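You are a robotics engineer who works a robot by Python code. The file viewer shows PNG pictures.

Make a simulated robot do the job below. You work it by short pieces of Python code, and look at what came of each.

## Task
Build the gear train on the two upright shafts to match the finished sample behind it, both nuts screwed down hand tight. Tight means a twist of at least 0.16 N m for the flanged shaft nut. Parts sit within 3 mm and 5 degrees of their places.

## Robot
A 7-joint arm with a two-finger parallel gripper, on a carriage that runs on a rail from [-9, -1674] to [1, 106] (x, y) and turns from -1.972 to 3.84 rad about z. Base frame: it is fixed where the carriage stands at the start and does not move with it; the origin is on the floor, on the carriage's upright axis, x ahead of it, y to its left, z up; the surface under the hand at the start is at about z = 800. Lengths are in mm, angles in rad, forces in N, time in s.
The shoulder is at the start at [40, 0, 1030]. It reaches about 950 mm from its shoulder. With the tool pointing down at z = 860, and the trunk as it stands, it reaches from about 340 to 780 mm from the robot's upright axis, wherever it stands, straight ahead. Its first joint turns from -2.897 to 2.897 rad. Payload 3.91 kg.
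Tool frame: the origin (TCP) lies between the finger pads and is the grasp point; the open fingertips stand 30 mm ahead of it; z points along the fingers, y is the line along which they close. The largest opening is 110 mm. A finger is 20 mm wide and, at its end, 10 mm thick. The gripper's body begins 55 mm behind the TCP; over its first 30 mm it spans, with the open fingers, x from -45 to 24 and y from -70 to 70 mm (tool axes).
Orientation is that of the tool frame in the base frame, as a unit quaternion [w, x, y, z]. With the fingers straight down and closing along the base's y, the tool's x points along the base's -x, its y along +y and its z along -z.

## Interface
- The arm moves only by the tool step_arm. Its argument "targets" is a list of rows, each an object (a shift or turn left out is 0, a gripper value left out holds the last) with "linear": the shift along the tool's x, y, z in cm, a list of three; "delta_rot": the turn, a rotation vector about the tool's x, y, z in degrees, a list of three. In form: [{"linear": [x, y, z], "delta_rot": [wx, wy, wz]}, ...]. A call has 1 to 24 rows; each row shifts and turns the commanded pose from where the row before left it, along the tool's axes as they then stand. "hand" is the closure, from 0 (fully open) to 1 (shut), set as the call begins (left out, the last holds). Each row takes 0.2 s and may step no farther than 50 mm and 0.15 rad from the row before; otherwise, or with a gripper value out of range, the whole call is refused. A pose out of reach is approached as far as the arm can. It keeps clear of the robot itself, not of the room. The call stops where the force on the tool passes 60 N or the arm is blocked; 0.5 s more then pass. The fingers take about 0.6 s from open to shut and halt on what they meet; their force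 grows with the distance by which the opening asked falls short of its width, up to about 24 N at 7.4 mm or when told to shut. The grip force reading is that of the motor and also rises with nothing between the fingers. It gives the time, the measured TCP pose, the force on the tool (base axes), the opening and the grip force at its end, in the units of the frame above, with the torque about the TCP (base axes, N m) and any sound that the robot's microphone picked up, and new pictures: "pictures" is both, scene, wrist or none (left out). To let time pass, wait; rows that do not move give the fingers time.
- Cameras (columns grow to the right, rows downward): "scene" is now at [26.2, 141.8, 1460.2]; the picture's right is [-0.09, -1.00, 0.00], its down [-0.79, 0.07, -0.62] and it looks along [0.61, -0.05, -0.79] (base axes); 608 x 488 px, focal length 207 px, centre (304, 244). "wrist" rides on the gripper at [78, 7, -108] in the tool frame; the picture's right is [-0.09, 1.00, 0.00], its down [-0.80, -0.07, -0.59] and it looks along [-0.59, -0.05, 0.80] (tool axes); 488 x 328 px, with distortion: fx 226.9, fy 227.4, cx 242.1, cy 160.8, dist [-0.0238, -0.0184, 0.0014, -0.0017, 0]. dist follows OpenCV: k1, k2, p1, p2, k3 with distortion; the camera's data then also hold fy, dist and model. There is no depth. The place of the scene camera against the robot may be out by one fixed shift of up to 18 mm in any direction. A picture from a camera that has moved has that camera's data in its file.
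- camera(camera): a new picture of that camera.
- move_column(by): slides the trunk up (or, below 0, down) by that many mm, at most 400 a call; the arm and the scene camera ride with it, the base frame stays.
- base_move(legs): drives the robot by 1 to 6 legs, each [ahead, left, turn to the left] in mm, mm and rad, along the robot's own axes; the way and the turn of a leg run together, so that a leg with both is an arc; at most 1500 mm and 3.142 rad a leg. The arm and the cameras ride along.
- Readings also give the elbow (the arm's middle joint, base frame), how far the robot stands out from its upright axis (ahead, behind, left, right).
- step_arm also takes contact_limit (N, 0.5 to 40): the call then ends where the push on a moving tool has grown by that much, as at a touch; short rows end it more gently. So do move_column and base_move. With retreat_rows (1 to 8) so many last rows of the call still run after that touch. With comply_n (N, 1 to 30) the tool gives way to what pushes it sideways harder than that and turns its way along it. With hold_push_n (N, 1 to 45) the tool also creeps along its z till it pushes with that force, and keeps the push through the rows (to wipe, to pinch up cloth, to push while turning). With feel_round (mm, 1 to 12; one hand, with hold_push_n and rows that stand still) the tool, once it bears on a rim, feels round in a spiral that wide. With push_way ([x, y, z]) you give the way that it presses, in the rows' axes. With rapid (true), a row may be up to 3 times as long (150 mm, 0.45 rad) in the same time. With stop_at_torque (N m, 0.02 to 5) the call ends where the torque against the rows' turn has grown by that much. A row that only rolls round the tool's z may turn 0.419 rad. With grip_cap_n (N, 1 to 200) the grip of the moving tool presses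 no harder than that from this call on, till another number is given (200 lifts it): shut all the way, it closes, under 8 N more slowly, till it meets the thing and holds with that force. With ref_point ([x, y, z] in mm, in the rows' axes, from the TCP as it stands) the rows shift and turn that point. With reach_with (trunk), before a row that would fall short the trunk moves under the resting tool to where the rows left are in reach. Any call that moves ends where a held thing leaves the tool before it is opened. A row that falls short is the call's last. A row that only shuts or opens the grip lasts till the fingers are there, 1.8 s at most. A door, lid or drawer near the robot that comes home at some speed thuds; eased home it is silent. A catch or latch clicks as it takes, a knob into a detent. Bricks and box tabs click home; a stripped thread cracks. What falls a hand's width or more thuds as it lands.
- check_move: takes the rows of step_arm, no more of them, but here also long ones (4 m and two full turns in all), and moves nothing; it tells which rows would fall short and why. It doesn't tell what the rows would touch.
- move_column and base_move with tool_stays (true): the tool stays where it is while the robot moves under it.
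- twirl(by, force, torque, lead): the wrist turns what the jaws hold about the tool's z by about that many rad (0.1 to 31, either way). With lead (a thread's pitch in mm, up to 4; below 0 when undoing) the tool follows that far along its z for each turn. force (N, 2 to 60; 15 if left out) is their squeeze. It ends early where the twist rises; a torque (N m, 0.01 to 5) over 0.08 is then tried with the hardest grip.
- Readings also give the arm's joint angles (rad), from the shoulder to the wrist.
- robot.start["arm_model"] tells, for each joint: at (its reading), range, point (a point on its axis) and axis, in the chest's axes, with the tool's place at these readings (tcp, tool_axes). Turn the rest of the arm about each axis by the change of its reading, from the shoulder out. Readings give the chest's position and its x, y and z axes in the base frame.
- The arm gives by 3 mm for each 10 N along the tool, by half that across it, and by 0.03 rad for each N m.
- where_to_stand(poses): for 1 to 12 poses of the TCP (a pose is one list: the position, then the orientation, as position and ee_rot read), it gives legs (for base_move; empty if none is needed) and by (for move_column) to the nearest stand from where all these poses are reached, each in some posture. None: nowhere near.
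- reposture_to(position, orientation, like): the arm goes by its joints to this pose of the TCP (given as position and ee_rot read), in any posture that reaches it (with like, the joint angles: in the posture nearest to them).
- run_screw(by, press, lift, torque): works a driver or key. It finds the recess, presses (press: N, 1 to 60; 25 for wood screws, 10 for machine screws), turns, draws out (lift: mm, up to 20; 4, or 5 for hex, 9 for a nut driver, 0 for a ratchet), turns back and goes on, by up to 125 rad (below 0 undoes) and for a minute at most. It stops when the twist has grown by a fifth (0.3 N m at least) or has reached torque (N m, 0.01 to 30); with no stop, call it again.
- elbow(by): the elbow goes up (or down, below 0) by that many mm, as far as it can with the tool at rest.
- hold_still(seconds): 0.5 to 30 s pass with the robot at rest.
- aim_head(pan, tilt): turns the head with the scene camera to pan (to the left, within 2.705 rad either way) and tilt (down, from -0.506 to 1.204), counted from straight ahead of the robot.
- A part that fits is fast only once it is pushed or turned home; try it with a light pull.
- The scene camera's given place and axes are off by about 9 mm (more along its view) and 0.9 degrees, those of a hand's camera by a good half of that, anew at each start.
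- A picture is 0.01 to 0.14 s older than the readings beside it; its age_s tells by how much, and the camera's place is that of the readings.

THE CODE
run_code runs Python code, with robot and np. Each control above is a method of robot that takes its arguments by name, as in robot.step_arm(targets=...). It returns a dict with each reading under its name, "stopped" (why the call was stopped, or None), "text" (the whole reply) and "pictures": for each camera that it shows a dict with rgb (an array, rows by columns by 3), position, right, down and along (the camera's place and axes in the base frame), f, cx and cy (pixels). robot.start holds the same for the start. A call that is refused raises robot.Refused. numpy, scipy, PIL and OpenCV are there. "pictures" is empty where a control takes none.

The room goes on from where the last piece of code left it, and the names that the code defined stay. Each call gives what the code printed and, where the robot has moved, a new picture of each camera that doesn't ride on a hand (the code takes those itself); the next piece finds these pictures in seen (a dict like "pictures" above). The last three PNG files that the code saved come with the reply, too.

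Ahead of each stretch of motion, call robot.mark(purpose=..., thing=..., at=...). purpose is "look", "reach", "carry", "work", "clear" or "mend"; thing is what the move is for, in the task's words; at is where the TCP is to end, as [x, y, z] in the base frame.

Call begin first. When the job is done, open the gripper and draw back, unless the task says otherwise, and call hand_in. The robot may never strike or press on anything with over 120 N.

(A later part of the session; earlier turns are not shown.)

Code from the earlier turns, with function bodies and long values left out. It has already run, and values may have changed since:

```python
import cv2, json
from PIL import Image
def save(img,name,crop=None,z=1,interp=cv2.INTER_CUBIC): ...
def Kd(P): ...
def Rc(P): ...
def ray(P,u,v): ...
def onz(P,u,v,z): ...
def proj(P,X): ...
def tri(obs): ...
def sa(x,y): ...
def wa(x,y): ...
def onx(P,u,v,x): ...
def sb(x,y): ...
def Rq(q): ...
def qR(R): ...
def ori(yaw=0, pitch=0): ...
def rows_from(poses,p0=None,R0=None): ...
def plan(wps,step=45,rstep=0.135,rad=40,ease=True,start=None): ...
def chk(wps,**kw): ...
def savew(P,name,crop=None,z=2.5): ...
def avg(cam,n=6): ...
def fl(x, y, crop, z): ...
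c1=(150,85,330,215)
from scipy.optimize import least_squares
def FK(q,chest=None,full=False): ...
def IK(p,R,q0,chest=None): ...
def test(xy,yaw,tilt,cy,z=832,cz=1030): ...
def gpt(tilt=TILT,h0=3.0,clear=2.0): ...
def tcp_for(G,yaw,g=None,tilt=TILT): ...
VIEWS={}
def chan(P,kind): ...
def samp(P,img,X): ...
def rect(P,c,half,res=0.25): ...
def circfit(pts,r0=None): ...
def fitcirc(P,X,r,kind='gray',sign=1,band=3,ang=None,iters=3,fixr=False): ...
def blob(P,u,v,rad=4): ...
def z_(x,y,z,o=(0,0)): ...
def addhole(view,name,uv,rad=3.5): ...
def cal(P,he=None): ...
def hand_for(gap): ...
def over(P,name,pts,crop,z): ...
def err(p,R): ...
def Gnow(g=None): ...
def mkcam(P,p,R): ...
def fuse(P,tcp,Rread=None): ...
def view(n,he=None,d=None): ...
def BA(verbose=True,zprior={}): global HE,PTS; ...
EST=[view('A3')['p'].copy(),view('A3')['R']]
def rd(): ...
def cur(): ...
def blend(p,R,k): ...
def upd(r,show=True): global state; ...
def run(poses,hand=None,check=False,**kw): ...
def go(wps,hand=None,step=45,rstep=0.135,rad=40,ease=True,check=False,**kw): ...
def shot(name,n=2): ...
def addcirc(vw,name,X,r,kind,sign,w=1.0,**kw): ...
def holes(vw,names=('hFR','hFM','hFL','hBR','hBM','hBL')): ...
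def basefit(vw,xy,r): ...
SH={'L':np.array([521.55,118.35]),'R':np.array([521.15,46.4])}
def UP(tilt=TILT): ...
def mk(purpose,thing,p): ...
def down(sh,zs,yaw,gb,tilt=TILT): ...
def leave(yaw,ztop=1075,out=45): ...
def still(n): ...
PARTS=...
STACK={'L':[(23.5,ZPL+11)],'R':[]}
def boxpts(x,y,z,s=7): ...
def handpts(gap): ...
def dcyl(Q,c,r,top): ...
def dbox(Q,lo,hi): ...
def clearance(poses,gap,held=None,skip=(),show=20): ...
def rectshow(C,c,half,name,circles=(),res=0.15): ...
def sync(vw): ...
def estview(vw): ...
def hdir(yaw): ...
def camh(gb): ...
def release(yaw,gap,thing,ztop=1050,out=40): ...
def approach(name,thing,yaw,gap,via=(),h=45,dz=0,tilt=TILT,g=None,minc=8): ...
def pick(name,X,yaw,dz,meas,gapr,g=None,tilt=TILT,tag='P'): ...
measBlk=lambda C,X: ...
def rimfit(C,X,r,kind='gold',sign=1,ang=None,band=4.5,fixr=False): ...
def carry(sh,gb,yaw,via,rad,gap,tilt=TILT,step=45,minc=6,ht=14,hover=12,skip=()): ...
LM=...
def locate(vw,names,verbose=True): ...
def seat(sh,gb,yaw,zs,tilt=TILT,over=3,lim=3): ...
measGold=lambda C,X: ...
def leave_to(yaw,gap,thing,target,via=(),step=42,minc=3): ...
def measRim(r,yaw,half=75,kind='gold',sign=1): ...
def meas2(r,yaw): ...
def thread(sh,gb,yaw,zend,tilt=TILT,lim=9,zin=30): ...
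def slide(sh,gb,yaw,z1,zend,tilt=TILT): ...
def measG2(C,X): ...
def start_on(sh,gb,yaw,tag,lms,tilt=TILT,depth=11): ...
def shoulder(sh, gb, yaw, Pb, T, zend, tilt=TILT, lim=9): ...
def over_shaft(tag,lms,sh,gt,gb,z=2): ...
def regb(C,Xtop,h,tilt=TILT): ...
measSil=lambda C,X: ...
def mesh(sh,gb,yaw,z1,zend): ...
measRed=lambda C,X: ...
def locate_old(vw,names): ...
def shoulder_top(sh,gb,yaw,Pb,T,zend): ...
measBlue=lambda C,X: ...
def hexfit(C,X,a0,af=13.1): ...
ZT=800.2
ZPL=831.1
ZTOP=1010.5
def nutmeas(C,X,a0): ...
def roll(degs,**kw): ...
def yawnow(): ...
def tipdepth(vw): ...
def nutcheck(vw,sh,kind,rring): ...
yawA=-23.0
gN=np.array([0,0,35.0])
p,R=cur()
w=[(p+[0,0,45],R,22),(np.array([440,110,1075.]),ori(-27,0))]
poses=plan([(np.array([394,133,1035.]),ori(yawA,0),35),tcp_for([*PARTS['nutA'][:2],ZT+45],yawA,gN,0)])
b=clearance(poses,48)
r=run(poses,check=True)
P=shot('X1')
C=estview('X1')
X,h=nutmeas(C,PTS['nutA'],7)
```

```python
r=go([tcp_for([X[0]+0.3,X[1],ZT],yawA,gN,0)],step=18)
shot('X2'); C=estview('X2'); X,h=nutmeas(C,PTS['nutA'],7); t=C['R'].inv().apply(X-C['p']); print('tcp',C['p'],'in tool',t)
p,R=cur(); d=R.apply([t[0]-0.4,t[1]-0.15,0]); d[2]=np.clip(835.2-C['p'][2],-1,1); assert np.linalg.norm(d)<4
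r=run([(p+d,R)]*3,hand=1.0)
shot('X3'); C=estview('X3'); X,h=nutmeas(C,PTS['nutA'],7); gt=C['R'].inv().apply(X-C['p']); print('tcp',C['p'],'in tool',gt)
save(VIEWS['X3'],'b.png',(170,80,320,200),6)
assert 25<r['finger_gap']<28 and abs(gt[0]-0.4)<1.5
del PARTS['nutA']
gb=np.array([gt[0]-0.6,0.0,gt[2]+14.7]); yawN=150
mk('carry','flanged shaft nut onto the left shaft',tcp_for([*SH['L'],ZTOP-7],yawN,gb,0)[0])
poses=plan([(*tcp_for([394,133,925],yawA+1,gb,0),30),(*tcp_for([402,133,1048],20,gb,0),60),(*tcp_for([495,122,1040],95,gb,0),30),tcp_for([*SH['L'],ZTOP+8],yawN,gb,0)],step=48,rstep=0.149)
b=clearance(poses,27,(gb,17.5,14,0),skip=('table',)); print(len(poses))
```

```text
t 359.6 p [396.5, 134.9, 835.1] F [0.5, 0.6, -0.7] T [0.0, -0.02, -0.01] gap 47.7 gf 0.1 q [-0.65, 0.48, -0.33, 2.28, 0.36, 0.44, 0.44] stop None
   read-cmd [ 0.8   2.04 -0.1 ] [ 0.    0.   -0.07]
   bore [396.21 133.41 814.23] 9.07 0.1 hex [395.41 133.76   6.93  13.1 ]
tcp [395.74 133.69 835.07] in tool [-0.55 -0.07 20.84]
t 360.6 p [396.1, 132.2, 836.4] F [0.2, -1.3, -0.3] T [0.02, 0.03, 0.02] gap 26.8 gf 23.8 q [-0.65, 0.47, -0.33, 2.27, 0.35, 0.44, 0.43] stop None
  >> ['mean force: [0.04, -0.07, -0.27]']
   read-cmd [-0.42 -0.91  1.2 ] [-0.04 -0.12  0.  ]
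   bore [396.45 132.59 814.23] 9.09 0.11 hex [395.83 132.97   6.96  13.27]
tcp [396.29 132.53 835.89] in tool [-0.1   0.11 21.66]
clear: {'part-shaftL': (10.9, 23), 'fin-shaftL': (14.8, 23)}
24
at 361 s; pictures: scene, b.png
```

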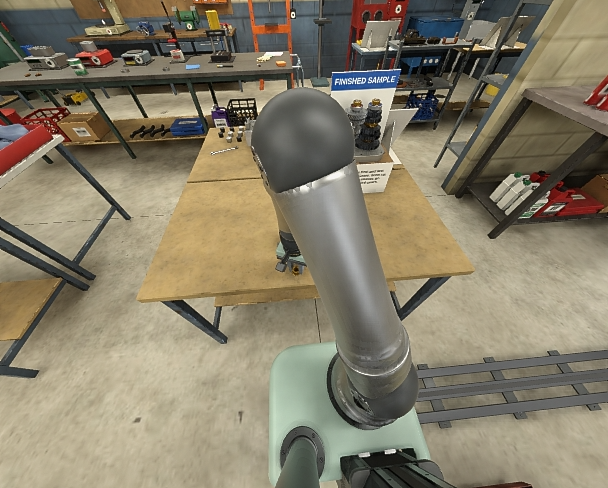

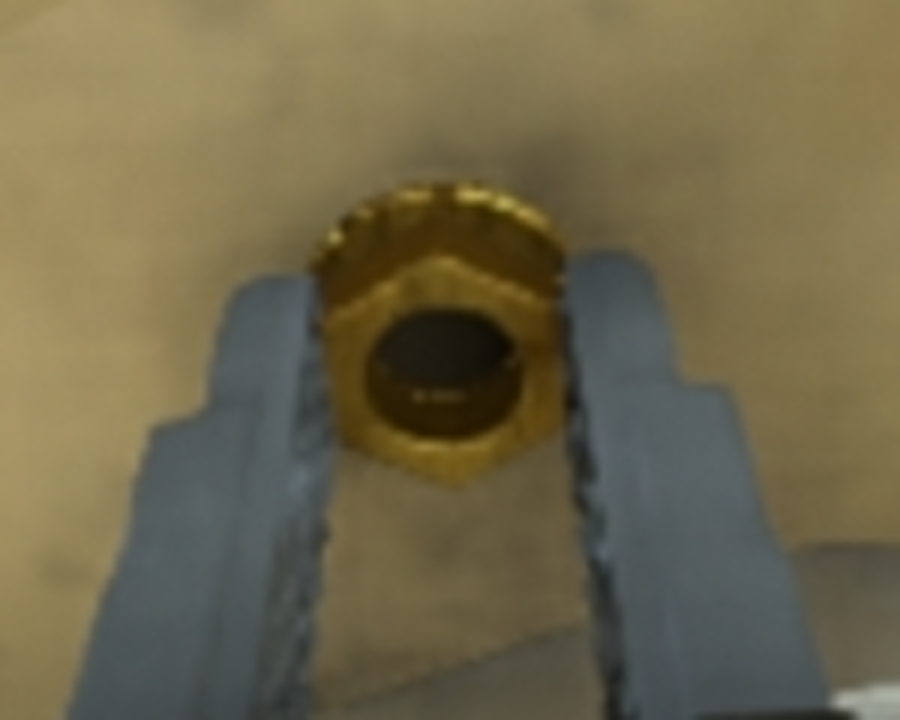

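```python
gb=np.array([-0.4,0,36.0])
poses=plan([(*tcp_for([394,133,925],yawA+1,gb,0),30),(*tcp_for([402,133,1048],20,gb,0),60),(*tcp_for([495,122,1040],95,gb,0),30),tcp_for([*SH['L'],ZTOP+8],yawN,gb,0)],step=48,rstep=0.149)
r=run(poses,check=True); print(r['text'].split('\n')[8])
P=shot('X4'); save(P,'a.png',None,2.5)
C=estview('X4')
for n in ('hFR','hFM','hFL','hBR','hBM','hBL','topR'): print(n,proj(C,PTS[n])[0]*2.5)
```

```text
t 365.9 p [522.3, 116.8, 1055.0] F [0.6, -0.2, 0.2] T [-0.03, -0.01, -0.01] gap 26.8 gf 23.5 q [-0.4, 0.32, -0.2, 1.7, 0.07, 1.13, -2.43] stop None
   read-cmd [ 1.2  -1.45  0.5 ] [-0.14 -0.08 -0.02]
elbow: [185.6, 54.8, 1378.2]
hFR [846.14 116.32]
hFM [711.79 220.75]
hFL [593.97 280.64]
hBR [764.82 -76.16]
hBM [596.54  23.72]
hBL [484.74 134.65]
topR [828.45 186.5 ]
at 366 s; pictures: scene, a.png
```

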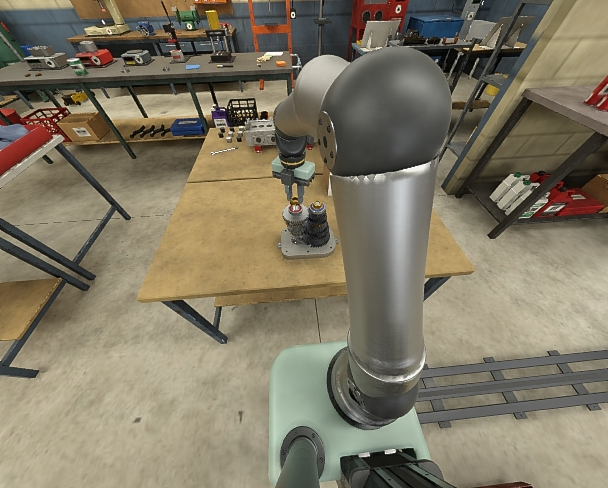

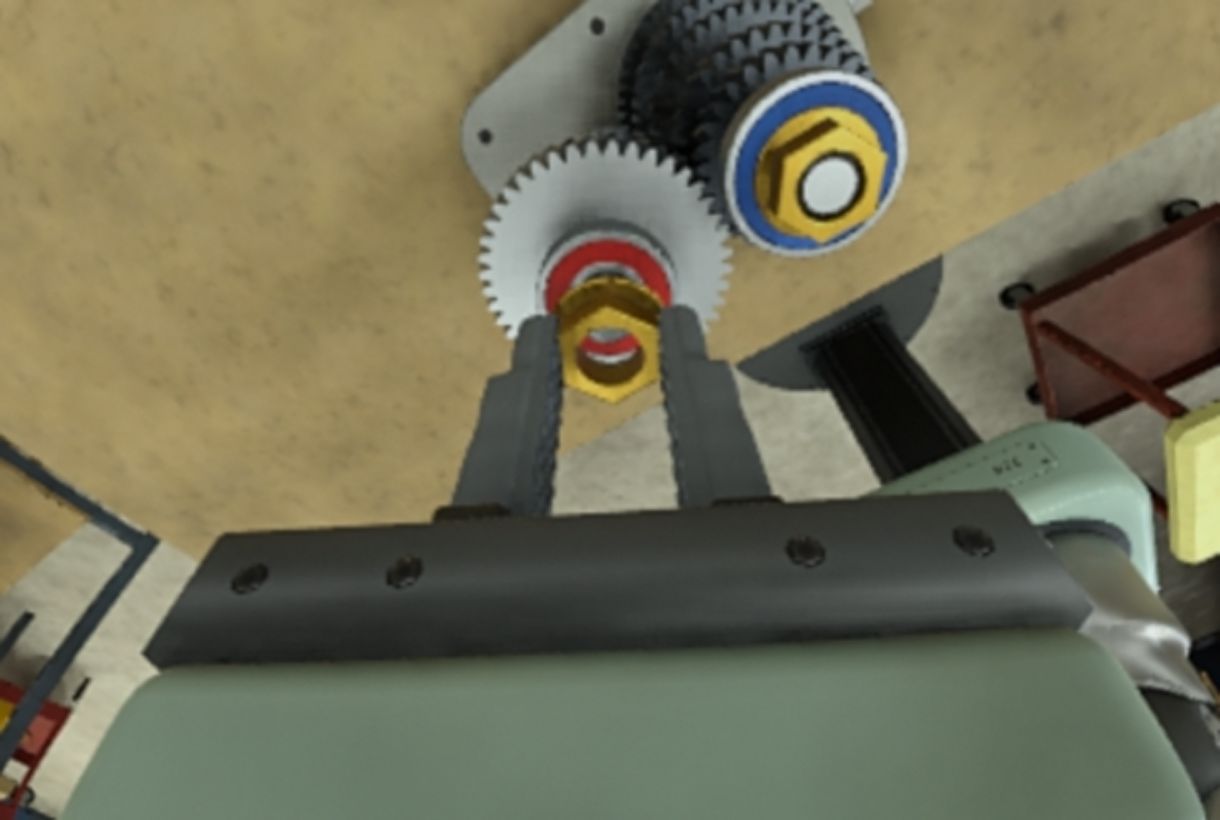

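```python
LM['topR']=(7.1,'B',-1,1.8)
C=locate('X4',['hBM','hBL','topR'])
print('tcp',C['p'],'nut bottom',C['p']+C['R'].apply(gb),'shaft',SH['L'],'tilt',np.degrees((C['R']*ori(yawN,0).inv()).as_rotvec()))
print('ring',fitcirc(C,[*SH['L'],996.2],20.35,'red',-1,band=2.5,ang=np.arange(yawN+180-70,yawN+180+70,3),fixr=True))
off=(C['p']+C['R'].apply(gb))[:2]-SH['L']; assert np.linalg.norm(off)<4
EST[0][:2]-=0.2*off
zs=[ZTOP+5.5,ZTOP+3,ZTOP+1,ZTOP-1,ZTOP-3]+list(np.arange(ZTOP-4.2,ZTOP-11,-1.2))
r=run(down('L',zs,yawN,gb,0),contact_limit=3)
shot('X5'); C=locate('X5',['hBL','topR'])
print('tcp',C['p'],'nut bottom',C['p']+C['R'].apply(gb),'shaft',SH['L'],'tilt',np.degrees((C['R']*ori(yawN,0).inv()).as_rotvec()))
save(VIEWS['X5'],'a.png',(170,70,320,180),7)
```

```text
locate [-0.13  0.45  0.15 -4.37 -2.39  0.62] {'hBM': [-0.1, -0.2], 'hBL': [0.1, 0.1], 'topR': [-0.0, 0.1]}
tcp [ 521.3   117.84 1054.76] nut bottom [ 521.07  117.83 1018.76] shaft [520.75 118.45] tilt [-0.33 -0.18  0.01]
ring (array([520.54, 118.5 , 996.2 ]), 20.35, np.float64(0.02061257320709231))
t 368.4 p [521.4, 117.8, 1038.8] F [-1.8, 0.0, 0.8] T [-0.06, -0.01, 0.01] gap 26.8 gf 23.4 q [-0.39, 0.34, -0.19, 1.72, 0.08, 1.1, -2.44] stop stopped in row 10: the force on the tool changed by as much as was asked; the commanded pose now lies on the row's line, as far along as the tool got
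  >> ["stopped in row 10: the force on the tool changed by as much as was asked; the commanded pose now lies on the row's line, as far along as the tool got"]
   read-cmd [ 0.3  -0.45  2.5 ] [ 0.31  0.27 -0.13]
locate [-0.64  0.91 -0.37 -0.8   0.74 -0.29] {'hBL': [0.0, -0.0], 'topR': [-0.0, 0.0]}
tcp [ 520.79  118.61 1038.08] nut bottom [ 520.23  118.97 1002.08] shaft [520.75 118.45] tilt [ 0.26  0.35 -0.17]
at 368 s; pictures: scene, a.png
```

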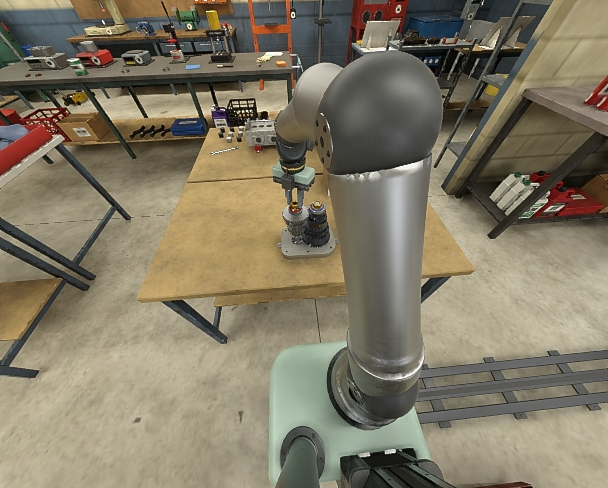

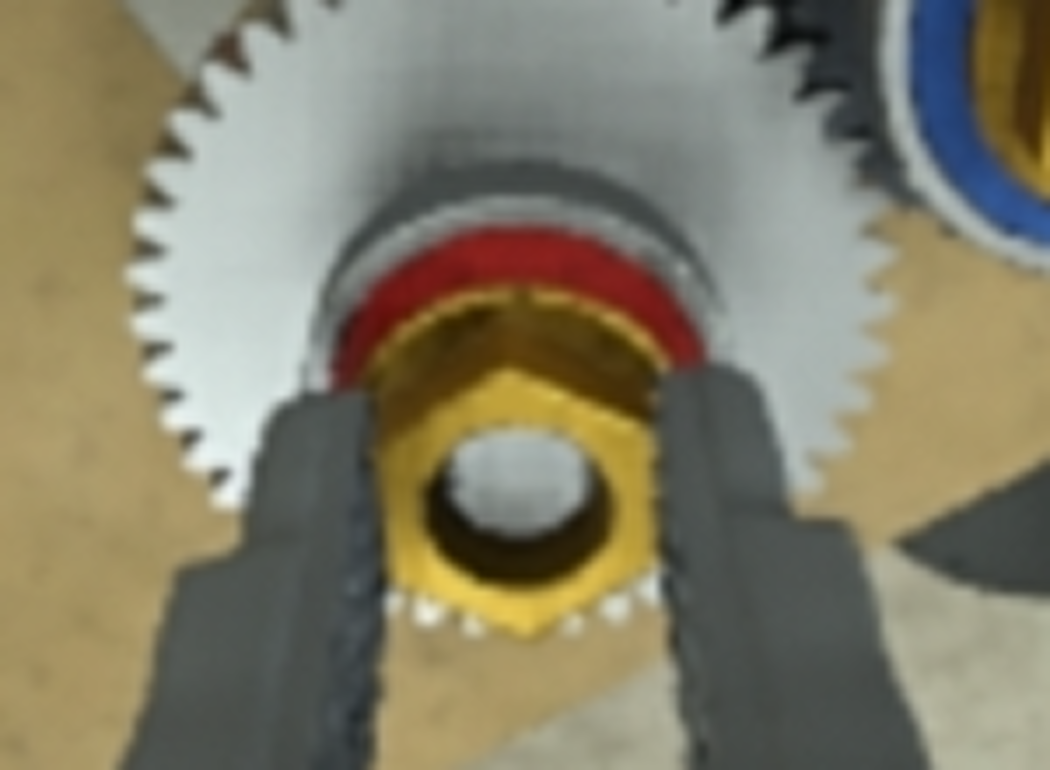

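```python
mk('work','screw down the nut on the left shaft',[*SH['L'],996+36])
zb=C['p'][2]
r=roll([10]+[22]*12+[12],hold_push_n=4,stop_at_torque=0.3); print(yawnow())
shot('X6'); save(VIEWS['X6'],'b.png',None,2)
assert not r['stopped'] and np.linalg.norm(r['wrist_force'][:2])<12 and abs(r['wrist_torque'][2])<0.1
r=upd(robot.twirl(by=31,force=15,torque=0.3,lead=1.5)); EST[0],EST[1]=rd()
print(r['text'],yawnow())
shot('X7'); save(VIEWS['X7'],'a.png',None,2.5)
```

```text
t 371.9 p [520.6, 118.2, 1037.5] F [-2.2, 2.2, 2.2] T [0.06, 0.0, 0.04] gap 26.8 gf 23.9 q [-1.0, 0.52, -1.03, 1.72, 0.49, 1.18, 2.2] stop None
-136.05794708100555
t 436.8 p [520.8, 119.7, 1032.3] F [-0.1, -0.1, 0.4] T [0.0, 0.01, 0.04] gap 41.5 gf 0.1 q [-1.08, 0.6, -1.17, 1.73, 0.6, 1.22, 3.0] stop None
  >> ['mean force: [-0.03, 0.13, 0.11]', 'fingers rolled: 19.722', 'strokes: 7']
t: 436.8
position: [520.8, 119.7, 1032.3]
ee_rot: [-0.004, 0.998, -0.058, -0.002]
wrist_force: [-0.1, -0.1, 0.4]
mean force: [-0.03, 0.13, 0.11]
wrist_torque: [0.0, 0.01, 0.04]
finger_gap: 41.5
grasp_force: 0.1
joint angles: [-1.075, 0.6, -1.169, 1.733, 0.597, 1.215, 3.005]
elbow: [181.1, 181.3, 1334.9]
trunk travel left (down, up): [-475.0, 115.0]
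robot x, y, heading: [-2.7, 0.6, 0.0]
stands out: [623.0, 209.0, 316.0, 1885.0]
chest position: [0.9, -0.1, 1029.7]
chest axes: [[1.0, 0.0, 0.0], [0.0, 1.0, 0.0], [0.0, 0.0, 1.0]]
head pan, tilt: [-0.087, 0.908]
fingers rolled: 19.722
strokes: 7 173.34884360858874
at 437 s; pictures: scene, b.png, a.png
```

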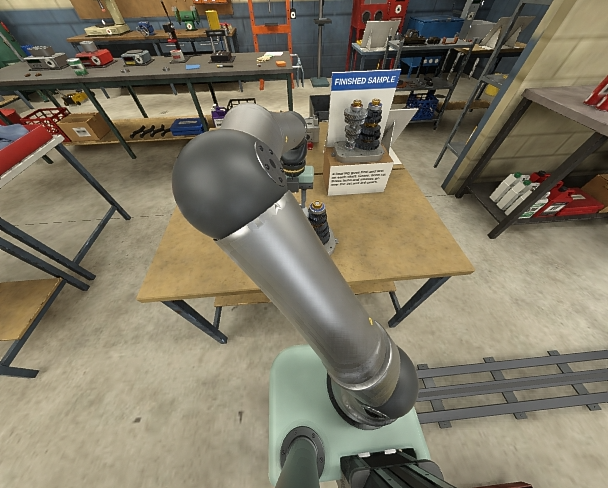

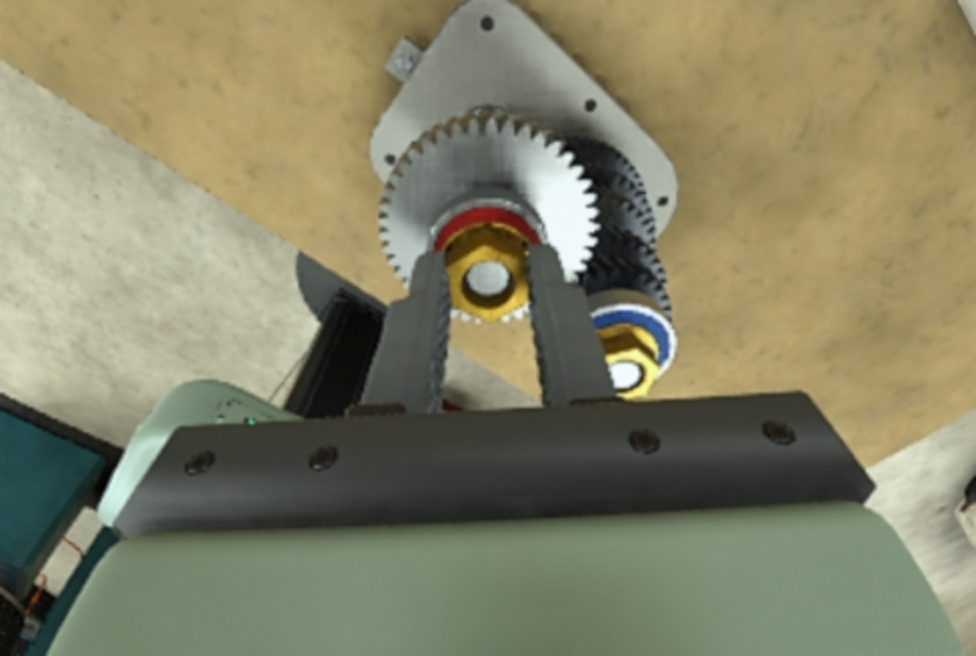

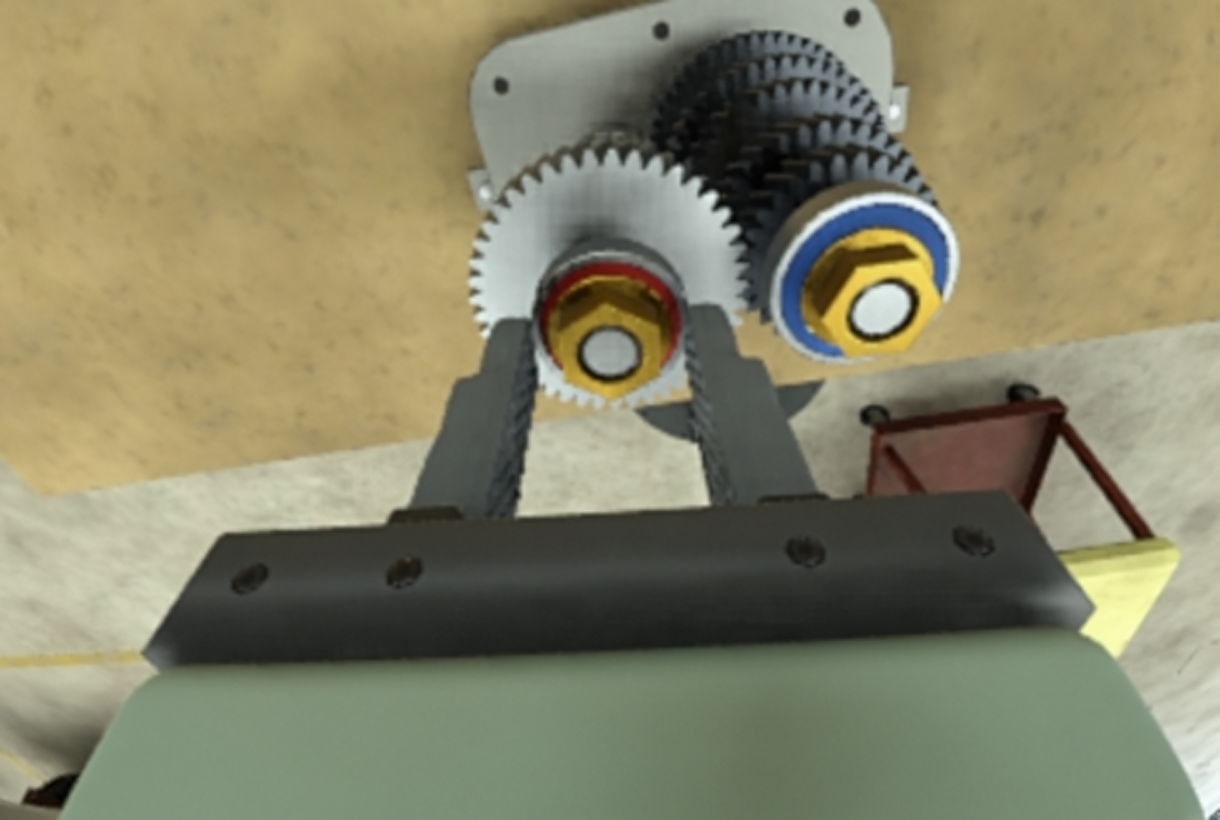

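```python
r=upd(robot.twirl(by=12,force=15,torque=0.3,lead=1.5)); EST[0],EST[1]=rd()
print(r['text'],yawnow())
shot('X8'); save(VIEWS['X8'],'a.png',None,2.5)
locate_old('X7',['hBM','hBL','hBR','topR']); nutcheck('X7','L','red',20.35); nutcheck('X7','R','blue',22.85)
```

```text
t 454.9 p [519.5, 119.4, 1032.4] F [-0.1, 0.4, 0.3] T [-0.04, 0.01, -0.05] gap 41.8 gf 0.1 q [-0.64, 0.37, -0.51, 1.73, 0.21, 1.09, 0.63] stop the twist at the wrist rose to the torque asked for
  >> ['mean force: [-0.16, -0.11, 0.01]', 'fingers rolled: 0.192', 'strokes: 2', 'stopped: the twist at the wrist rose to the torque asked for']
t: 454.9
position: [519.5, 119.4, 1032.4]
ee_rot: [-0.004, 0.276, 0.961, 0.003]
wrist_force: [-0.1, 0.4, 0.3]
mean force: [-0.16, -0.11, 0.01]
wrist_torque: [-0.04, 0.01, -0.05]
finger_gap: 41.8
grasp_force: 0.1
joint angles: [-0.641, 0.372, -0.506, 1.733, 0.209, 1.093, 0.627]
elbow: [183.0, 86.6, 1371.3]
trunk travel left (down, up): [-475.0, 115.0]
robot x, y, heading: [-2.7, 0.6, 0.0]
stands out: [570.0, 209.0, 316.0, 1885.0]
chest position: [1.0, -0.1, 1029.7]
chest axes: [[1.0, 0.0, 0.0], [0.0, 1.0, 0.0], [0.0, 0.0, 1.0]]
head pan, tilt: [-0.087, 0.908]
fingers rolled: 0.192
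strokes: 2
stopped: the twist at the wrist rose to the torque asked for -32.04726629355263
locate [-0.22 -0.05  0.04 -0.82 -3.23 -1.22] {'hBM': [-0.0, -0.0], 'hBL': [0.1, -0.0], 'hBR': [-0.1, -0.0], 'topR': [0.0, 0.1]}
X7 tip [ 520.73  118.64 1010.5 ] nut top z 1010.82 bearing top z 996.46 diff 14.36 hex [521.12 118.53 262.79  13.09] yaw 173.2
X7 tip [ 520.33   46.64 1010.5 ] nut top z 1011.06 bearing top z 996.46 diff 14.6 hex [520.78  46.97 236.99  13.45] yaw 173.2
at 455 s; pictures: scene, a.png
```

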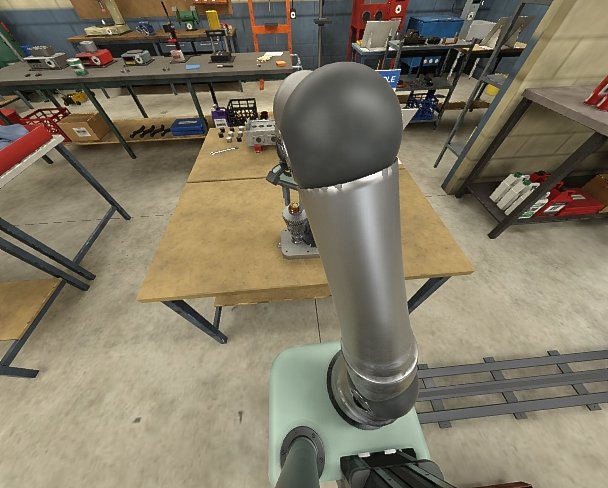

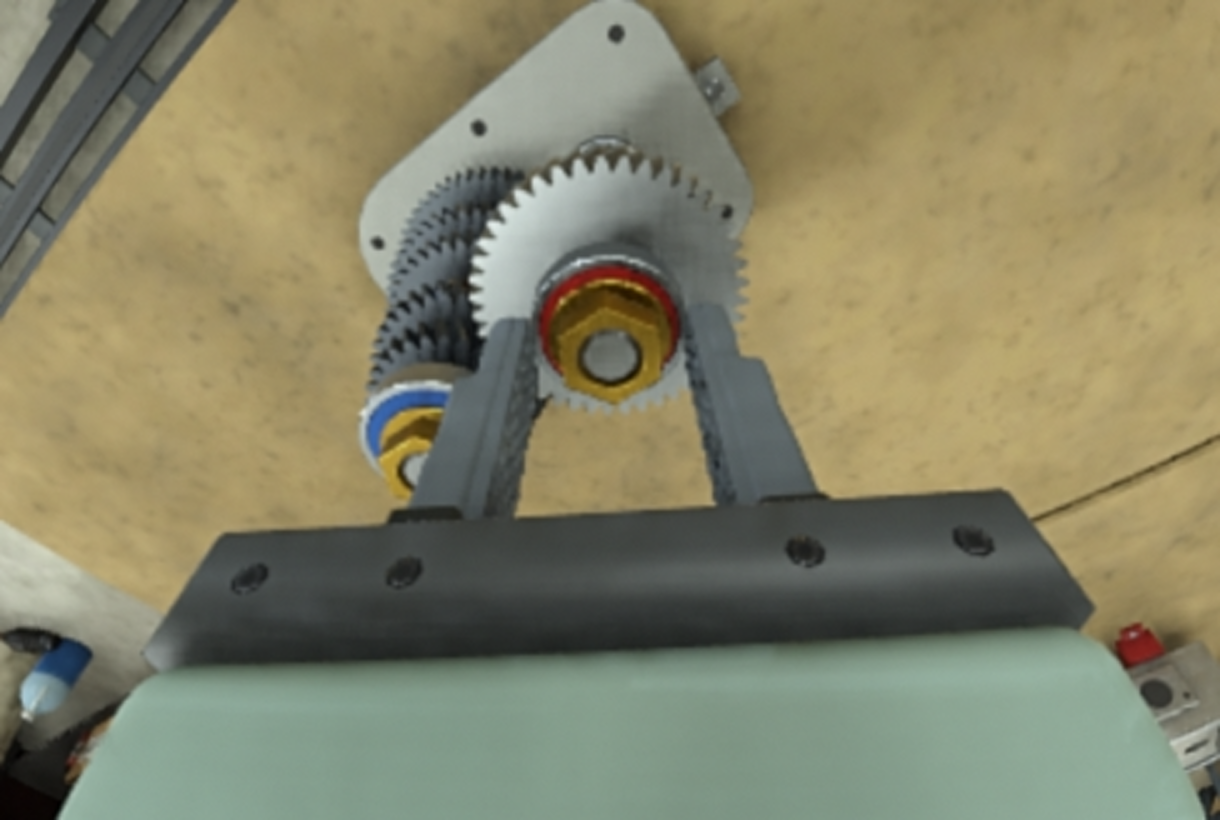

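```python
STACK['L']+=[(17.5,1011)]
p,R=cur(); fin=np.array([395,-40,1110.])
w=[(p+[0,0,60],R,28),(fin,ori(35,18))]
poses=plan(w,step=42); b=clearance(poses,44,skip=('stackL','shaftL')); assert min(v[0] for v in b.values())>8
mk('clear','finished gear train',fin)
r=run(poses,hand=0.0,check=True)
P=shot('Z',4); savew(P,'a.png',None,2.5)
Sf=avg('scene',6); save(Sf,'b.png',(250,60,420,280),5)
```

```text
clear: {}
t 457.6 p [395.6, -40.5, 1110.0] F [0.2, 0.2, 0.4] T [0.02, -0.02, -0.01] gap 109.8 gf 0.0 q [-0.57, -0.26, -0.69, 2.16, 0.06, 0.95, -0.78] stop None
   read-cmd [ 0.6 -0.5  0. ] [ 0.03 -0.36  0.48]
at 458 s; pictures: scene, a.png, b.png
```

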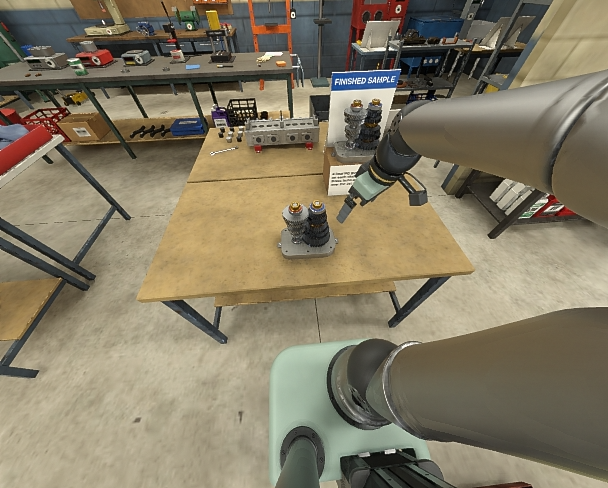

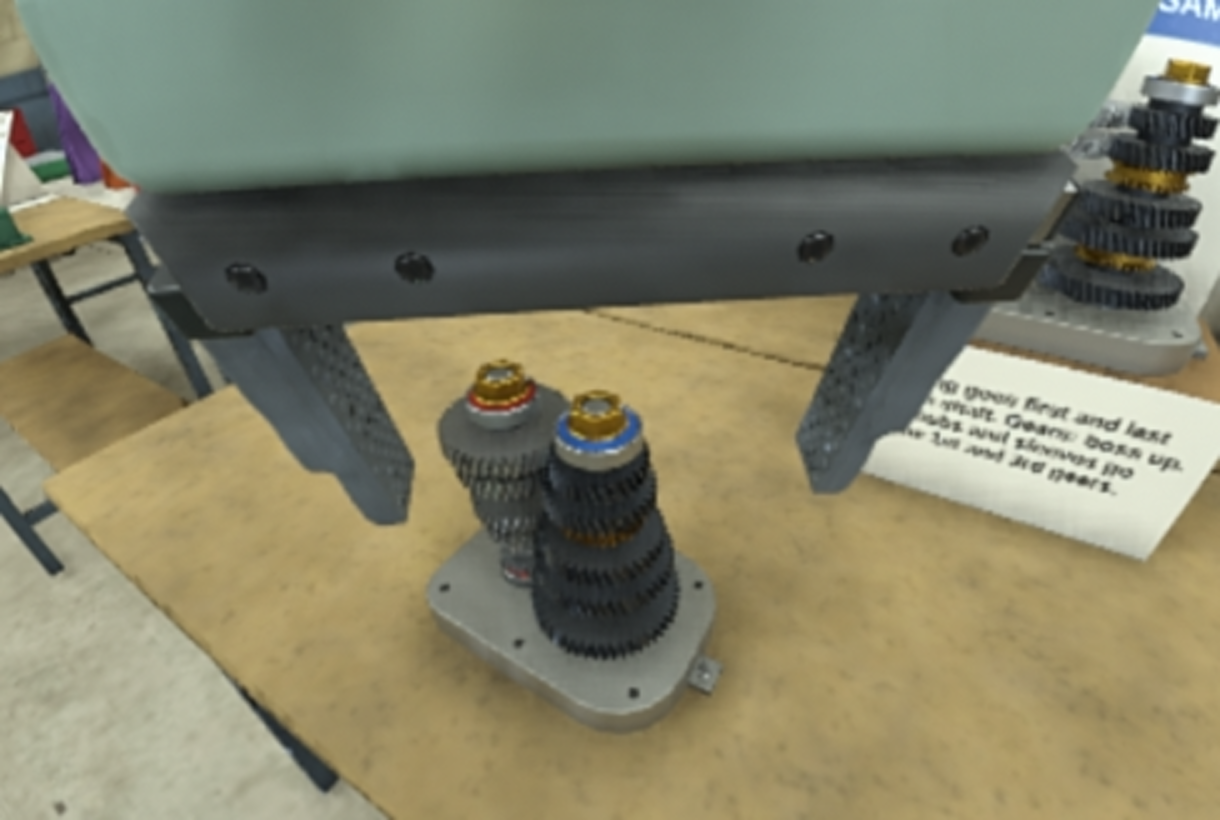

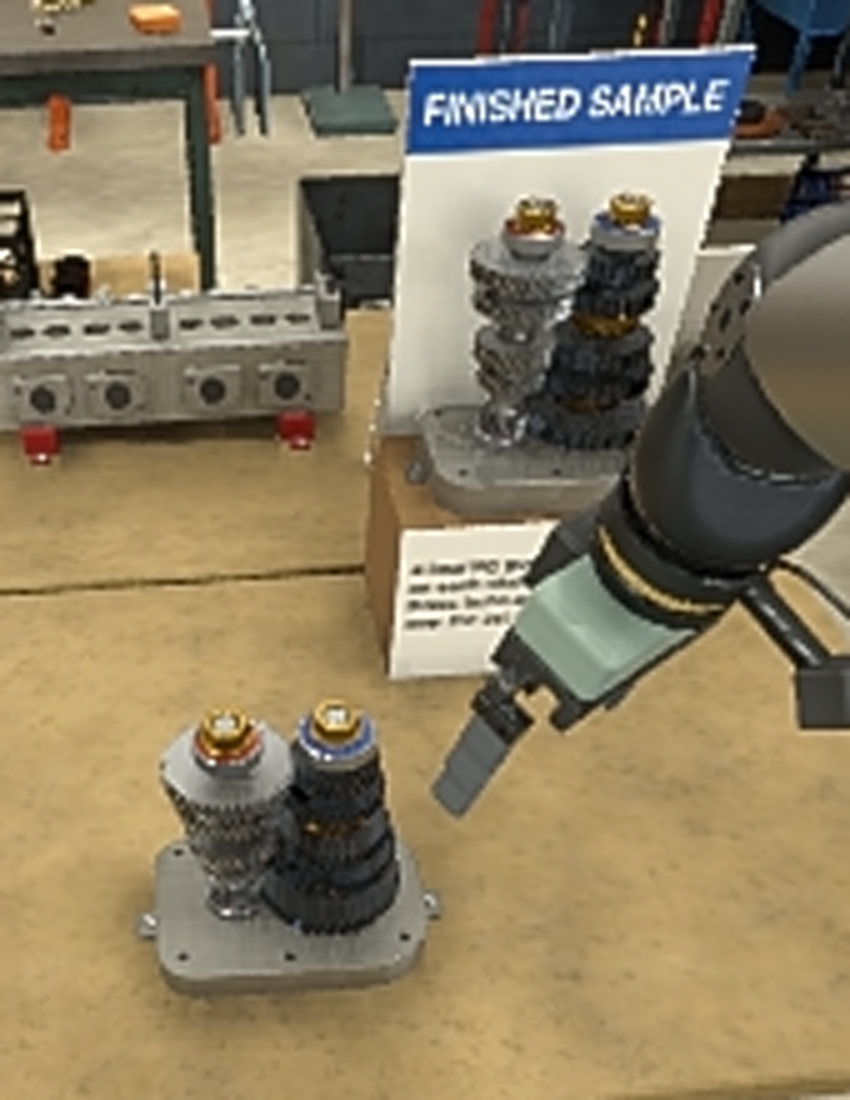

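```python
lv={'L':[(23.3,0,12),(21.7,12,26),(14.6,34,49.7),(27.5,49.7,63.7),(33.5,71.7,85.7),(14.6,93.7,109.4),(39.5,109.4,123.4),(44.5,131.4,145.4),(23.3,153.4,165.4),(15,168,179.4)],
    'R':[(26,0,12),(53.5,12,26),(28.5,34,49.7),(47.5,49.7,63.7),(41.5,71.7,85.7),(28.5,93.7,109.4),(35.5,109.4,123.4),(30.5,131.4,145.4),(26,153.4,165.4),(15,168,179.4)]}
def overlay(Cv,off,crop,z,name):
    x0,y0,x1,y1=crop; img=cv2.resize(Cv['rgb'][y0:y1,x0:x1],None,fx=z,fy=z,interpolation=cv2.INTER_CUBIC).copy()
    for s in 'LR':
        c=SH[s]+off[:2]; d=Cv['position'][:2]-c; a=np.arctan2(d[1],d[0]); th=a+np.linspace(-1.2,1.2,30)
        for r_,za,zb_ in lv[s]:
            for zz,col in ((za,(255,0,0)),(zb_,(0,255,0))):
                uv=proj(Cv,np.c_[c[0]+r_*np.cos(th),c[1]+r_*np.sin(th),np.full(30,ZPL+off[2]+zz)])
                cv2.polylines(img,[np.round(((uv-[x0,y0]+.5)*z-.5)*16).astype(np.int32)],False,col,1,cv2.LINE_AA,4)
    Image.fromarray(np.ascontiguousarray(img[::-1,::-1])).save(name)
C1_=view('W1'); hs={'hFL':(102,870),'hFM':(622,858),'hFR':(1168,786),'hBL':(227,629)}
uv=np.array([blob(C1_,*fl(*v,c1,7),3.5) for v in hs.values()]); Xs=np.array([PTS[n] for n in hs])
s=least_squares(lambda o:(proj(C1_,Xs+o)-uv).ravel(),[368,-268,160]); print('sample offset',s.x,'res px',np.abs(s.fun).max())
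overlay(C1_,s.x,(160,95,320,210),7,'a.png'); overlay(view('W2'),s.x,(150,10,330,180),6,'b.png')
Cz=locate_old('Z',['hFL','hFM','hFR','hBR']); overlay(Cz,np.zeros(3),(195,45,325,190),7,'c.png')
```

```text
sample offset [ 367.72 -267.5   160.  ] res px 0.3181496075988548
locate [ 0.19 -0.47  0.49 -0.05 -0.76 -0.99] {'hFL': [-0.0, 0.1], 'hFM': [0.1, -0.0], 'hFR': [-0.1, -0.0], 'hBR': [-0.0, 0.0]}
at 458 s; pictures: a.png, b.png, c.png
```

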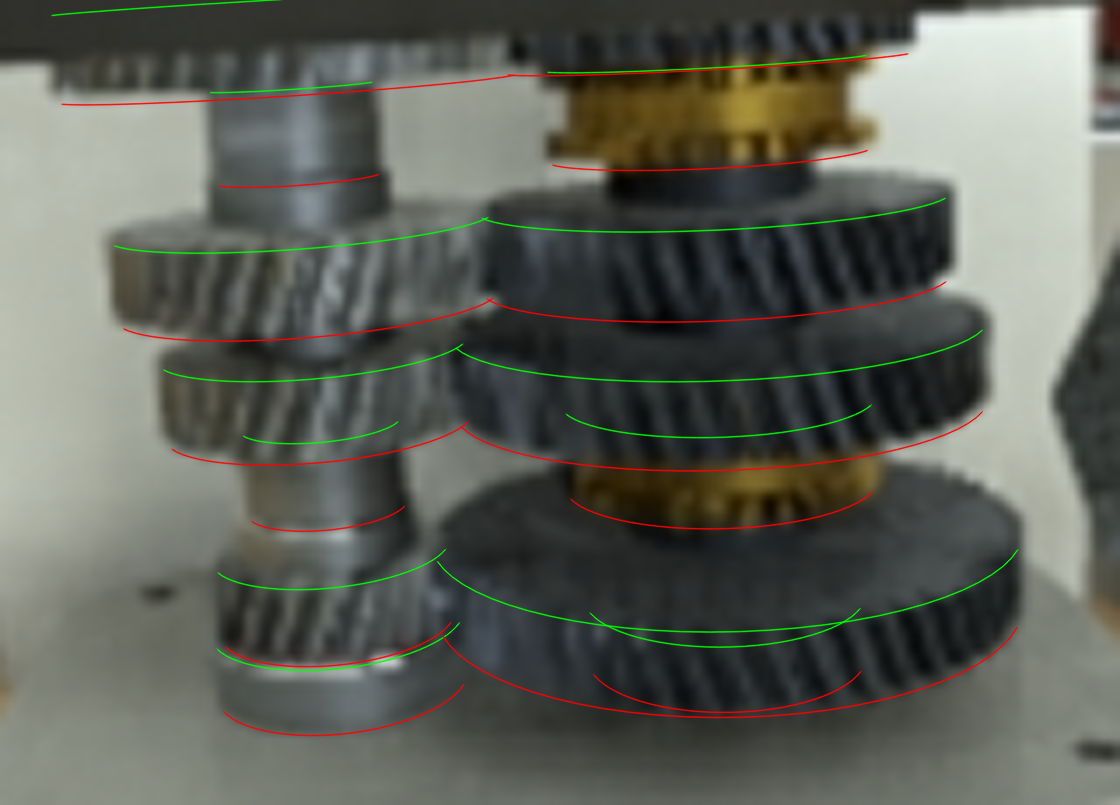

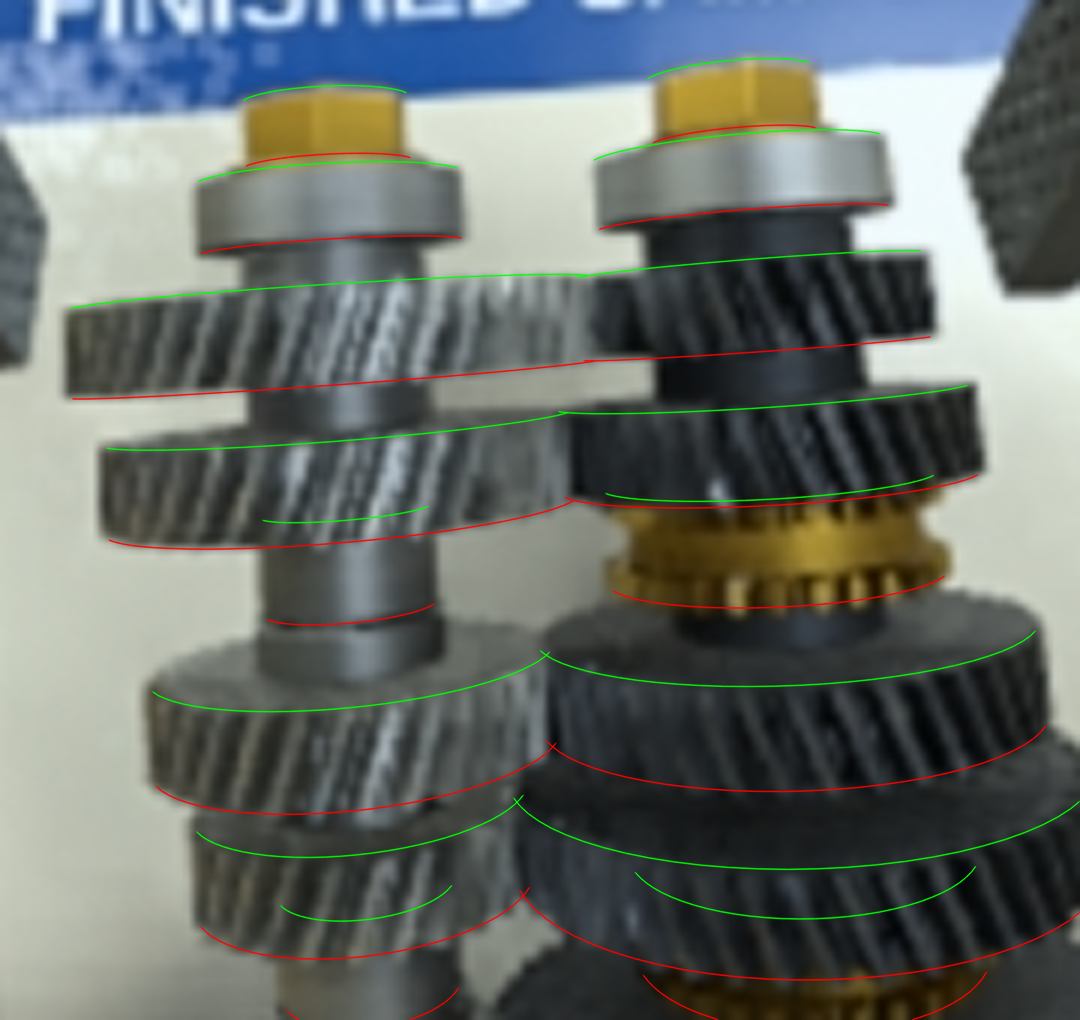

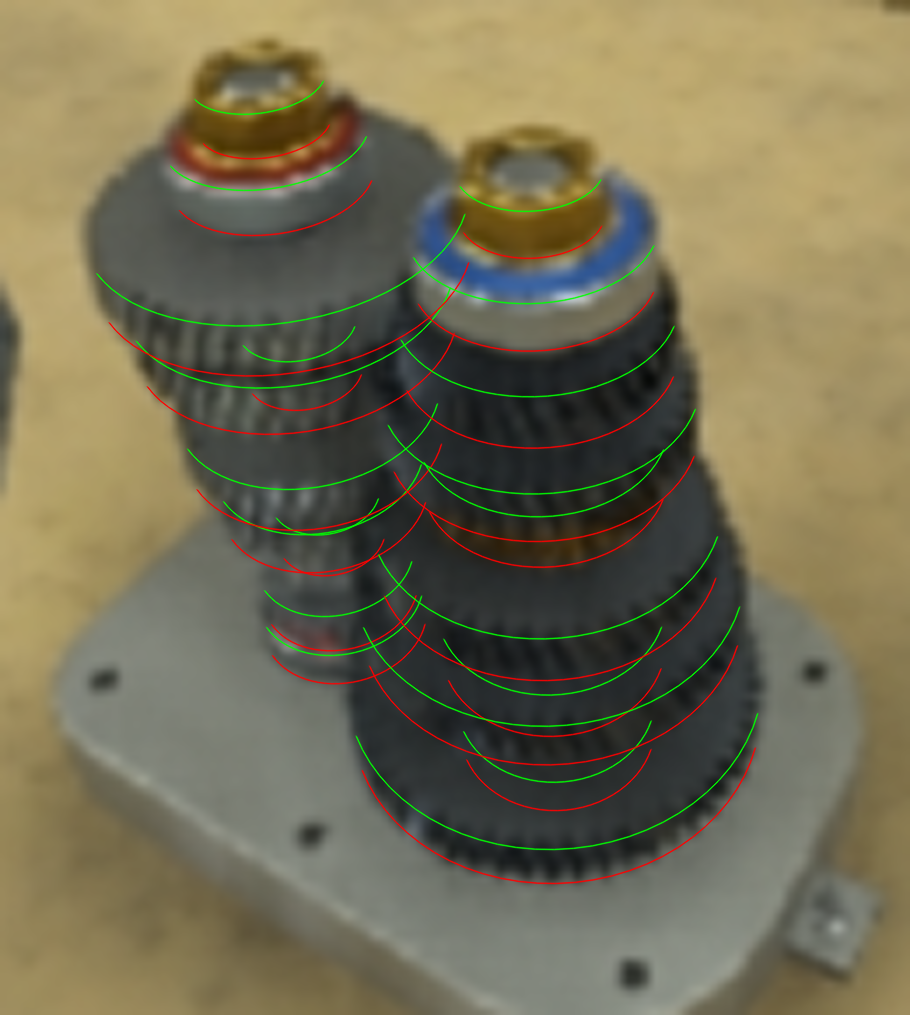

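Request:
hand_in()

```text
Handed in.
```

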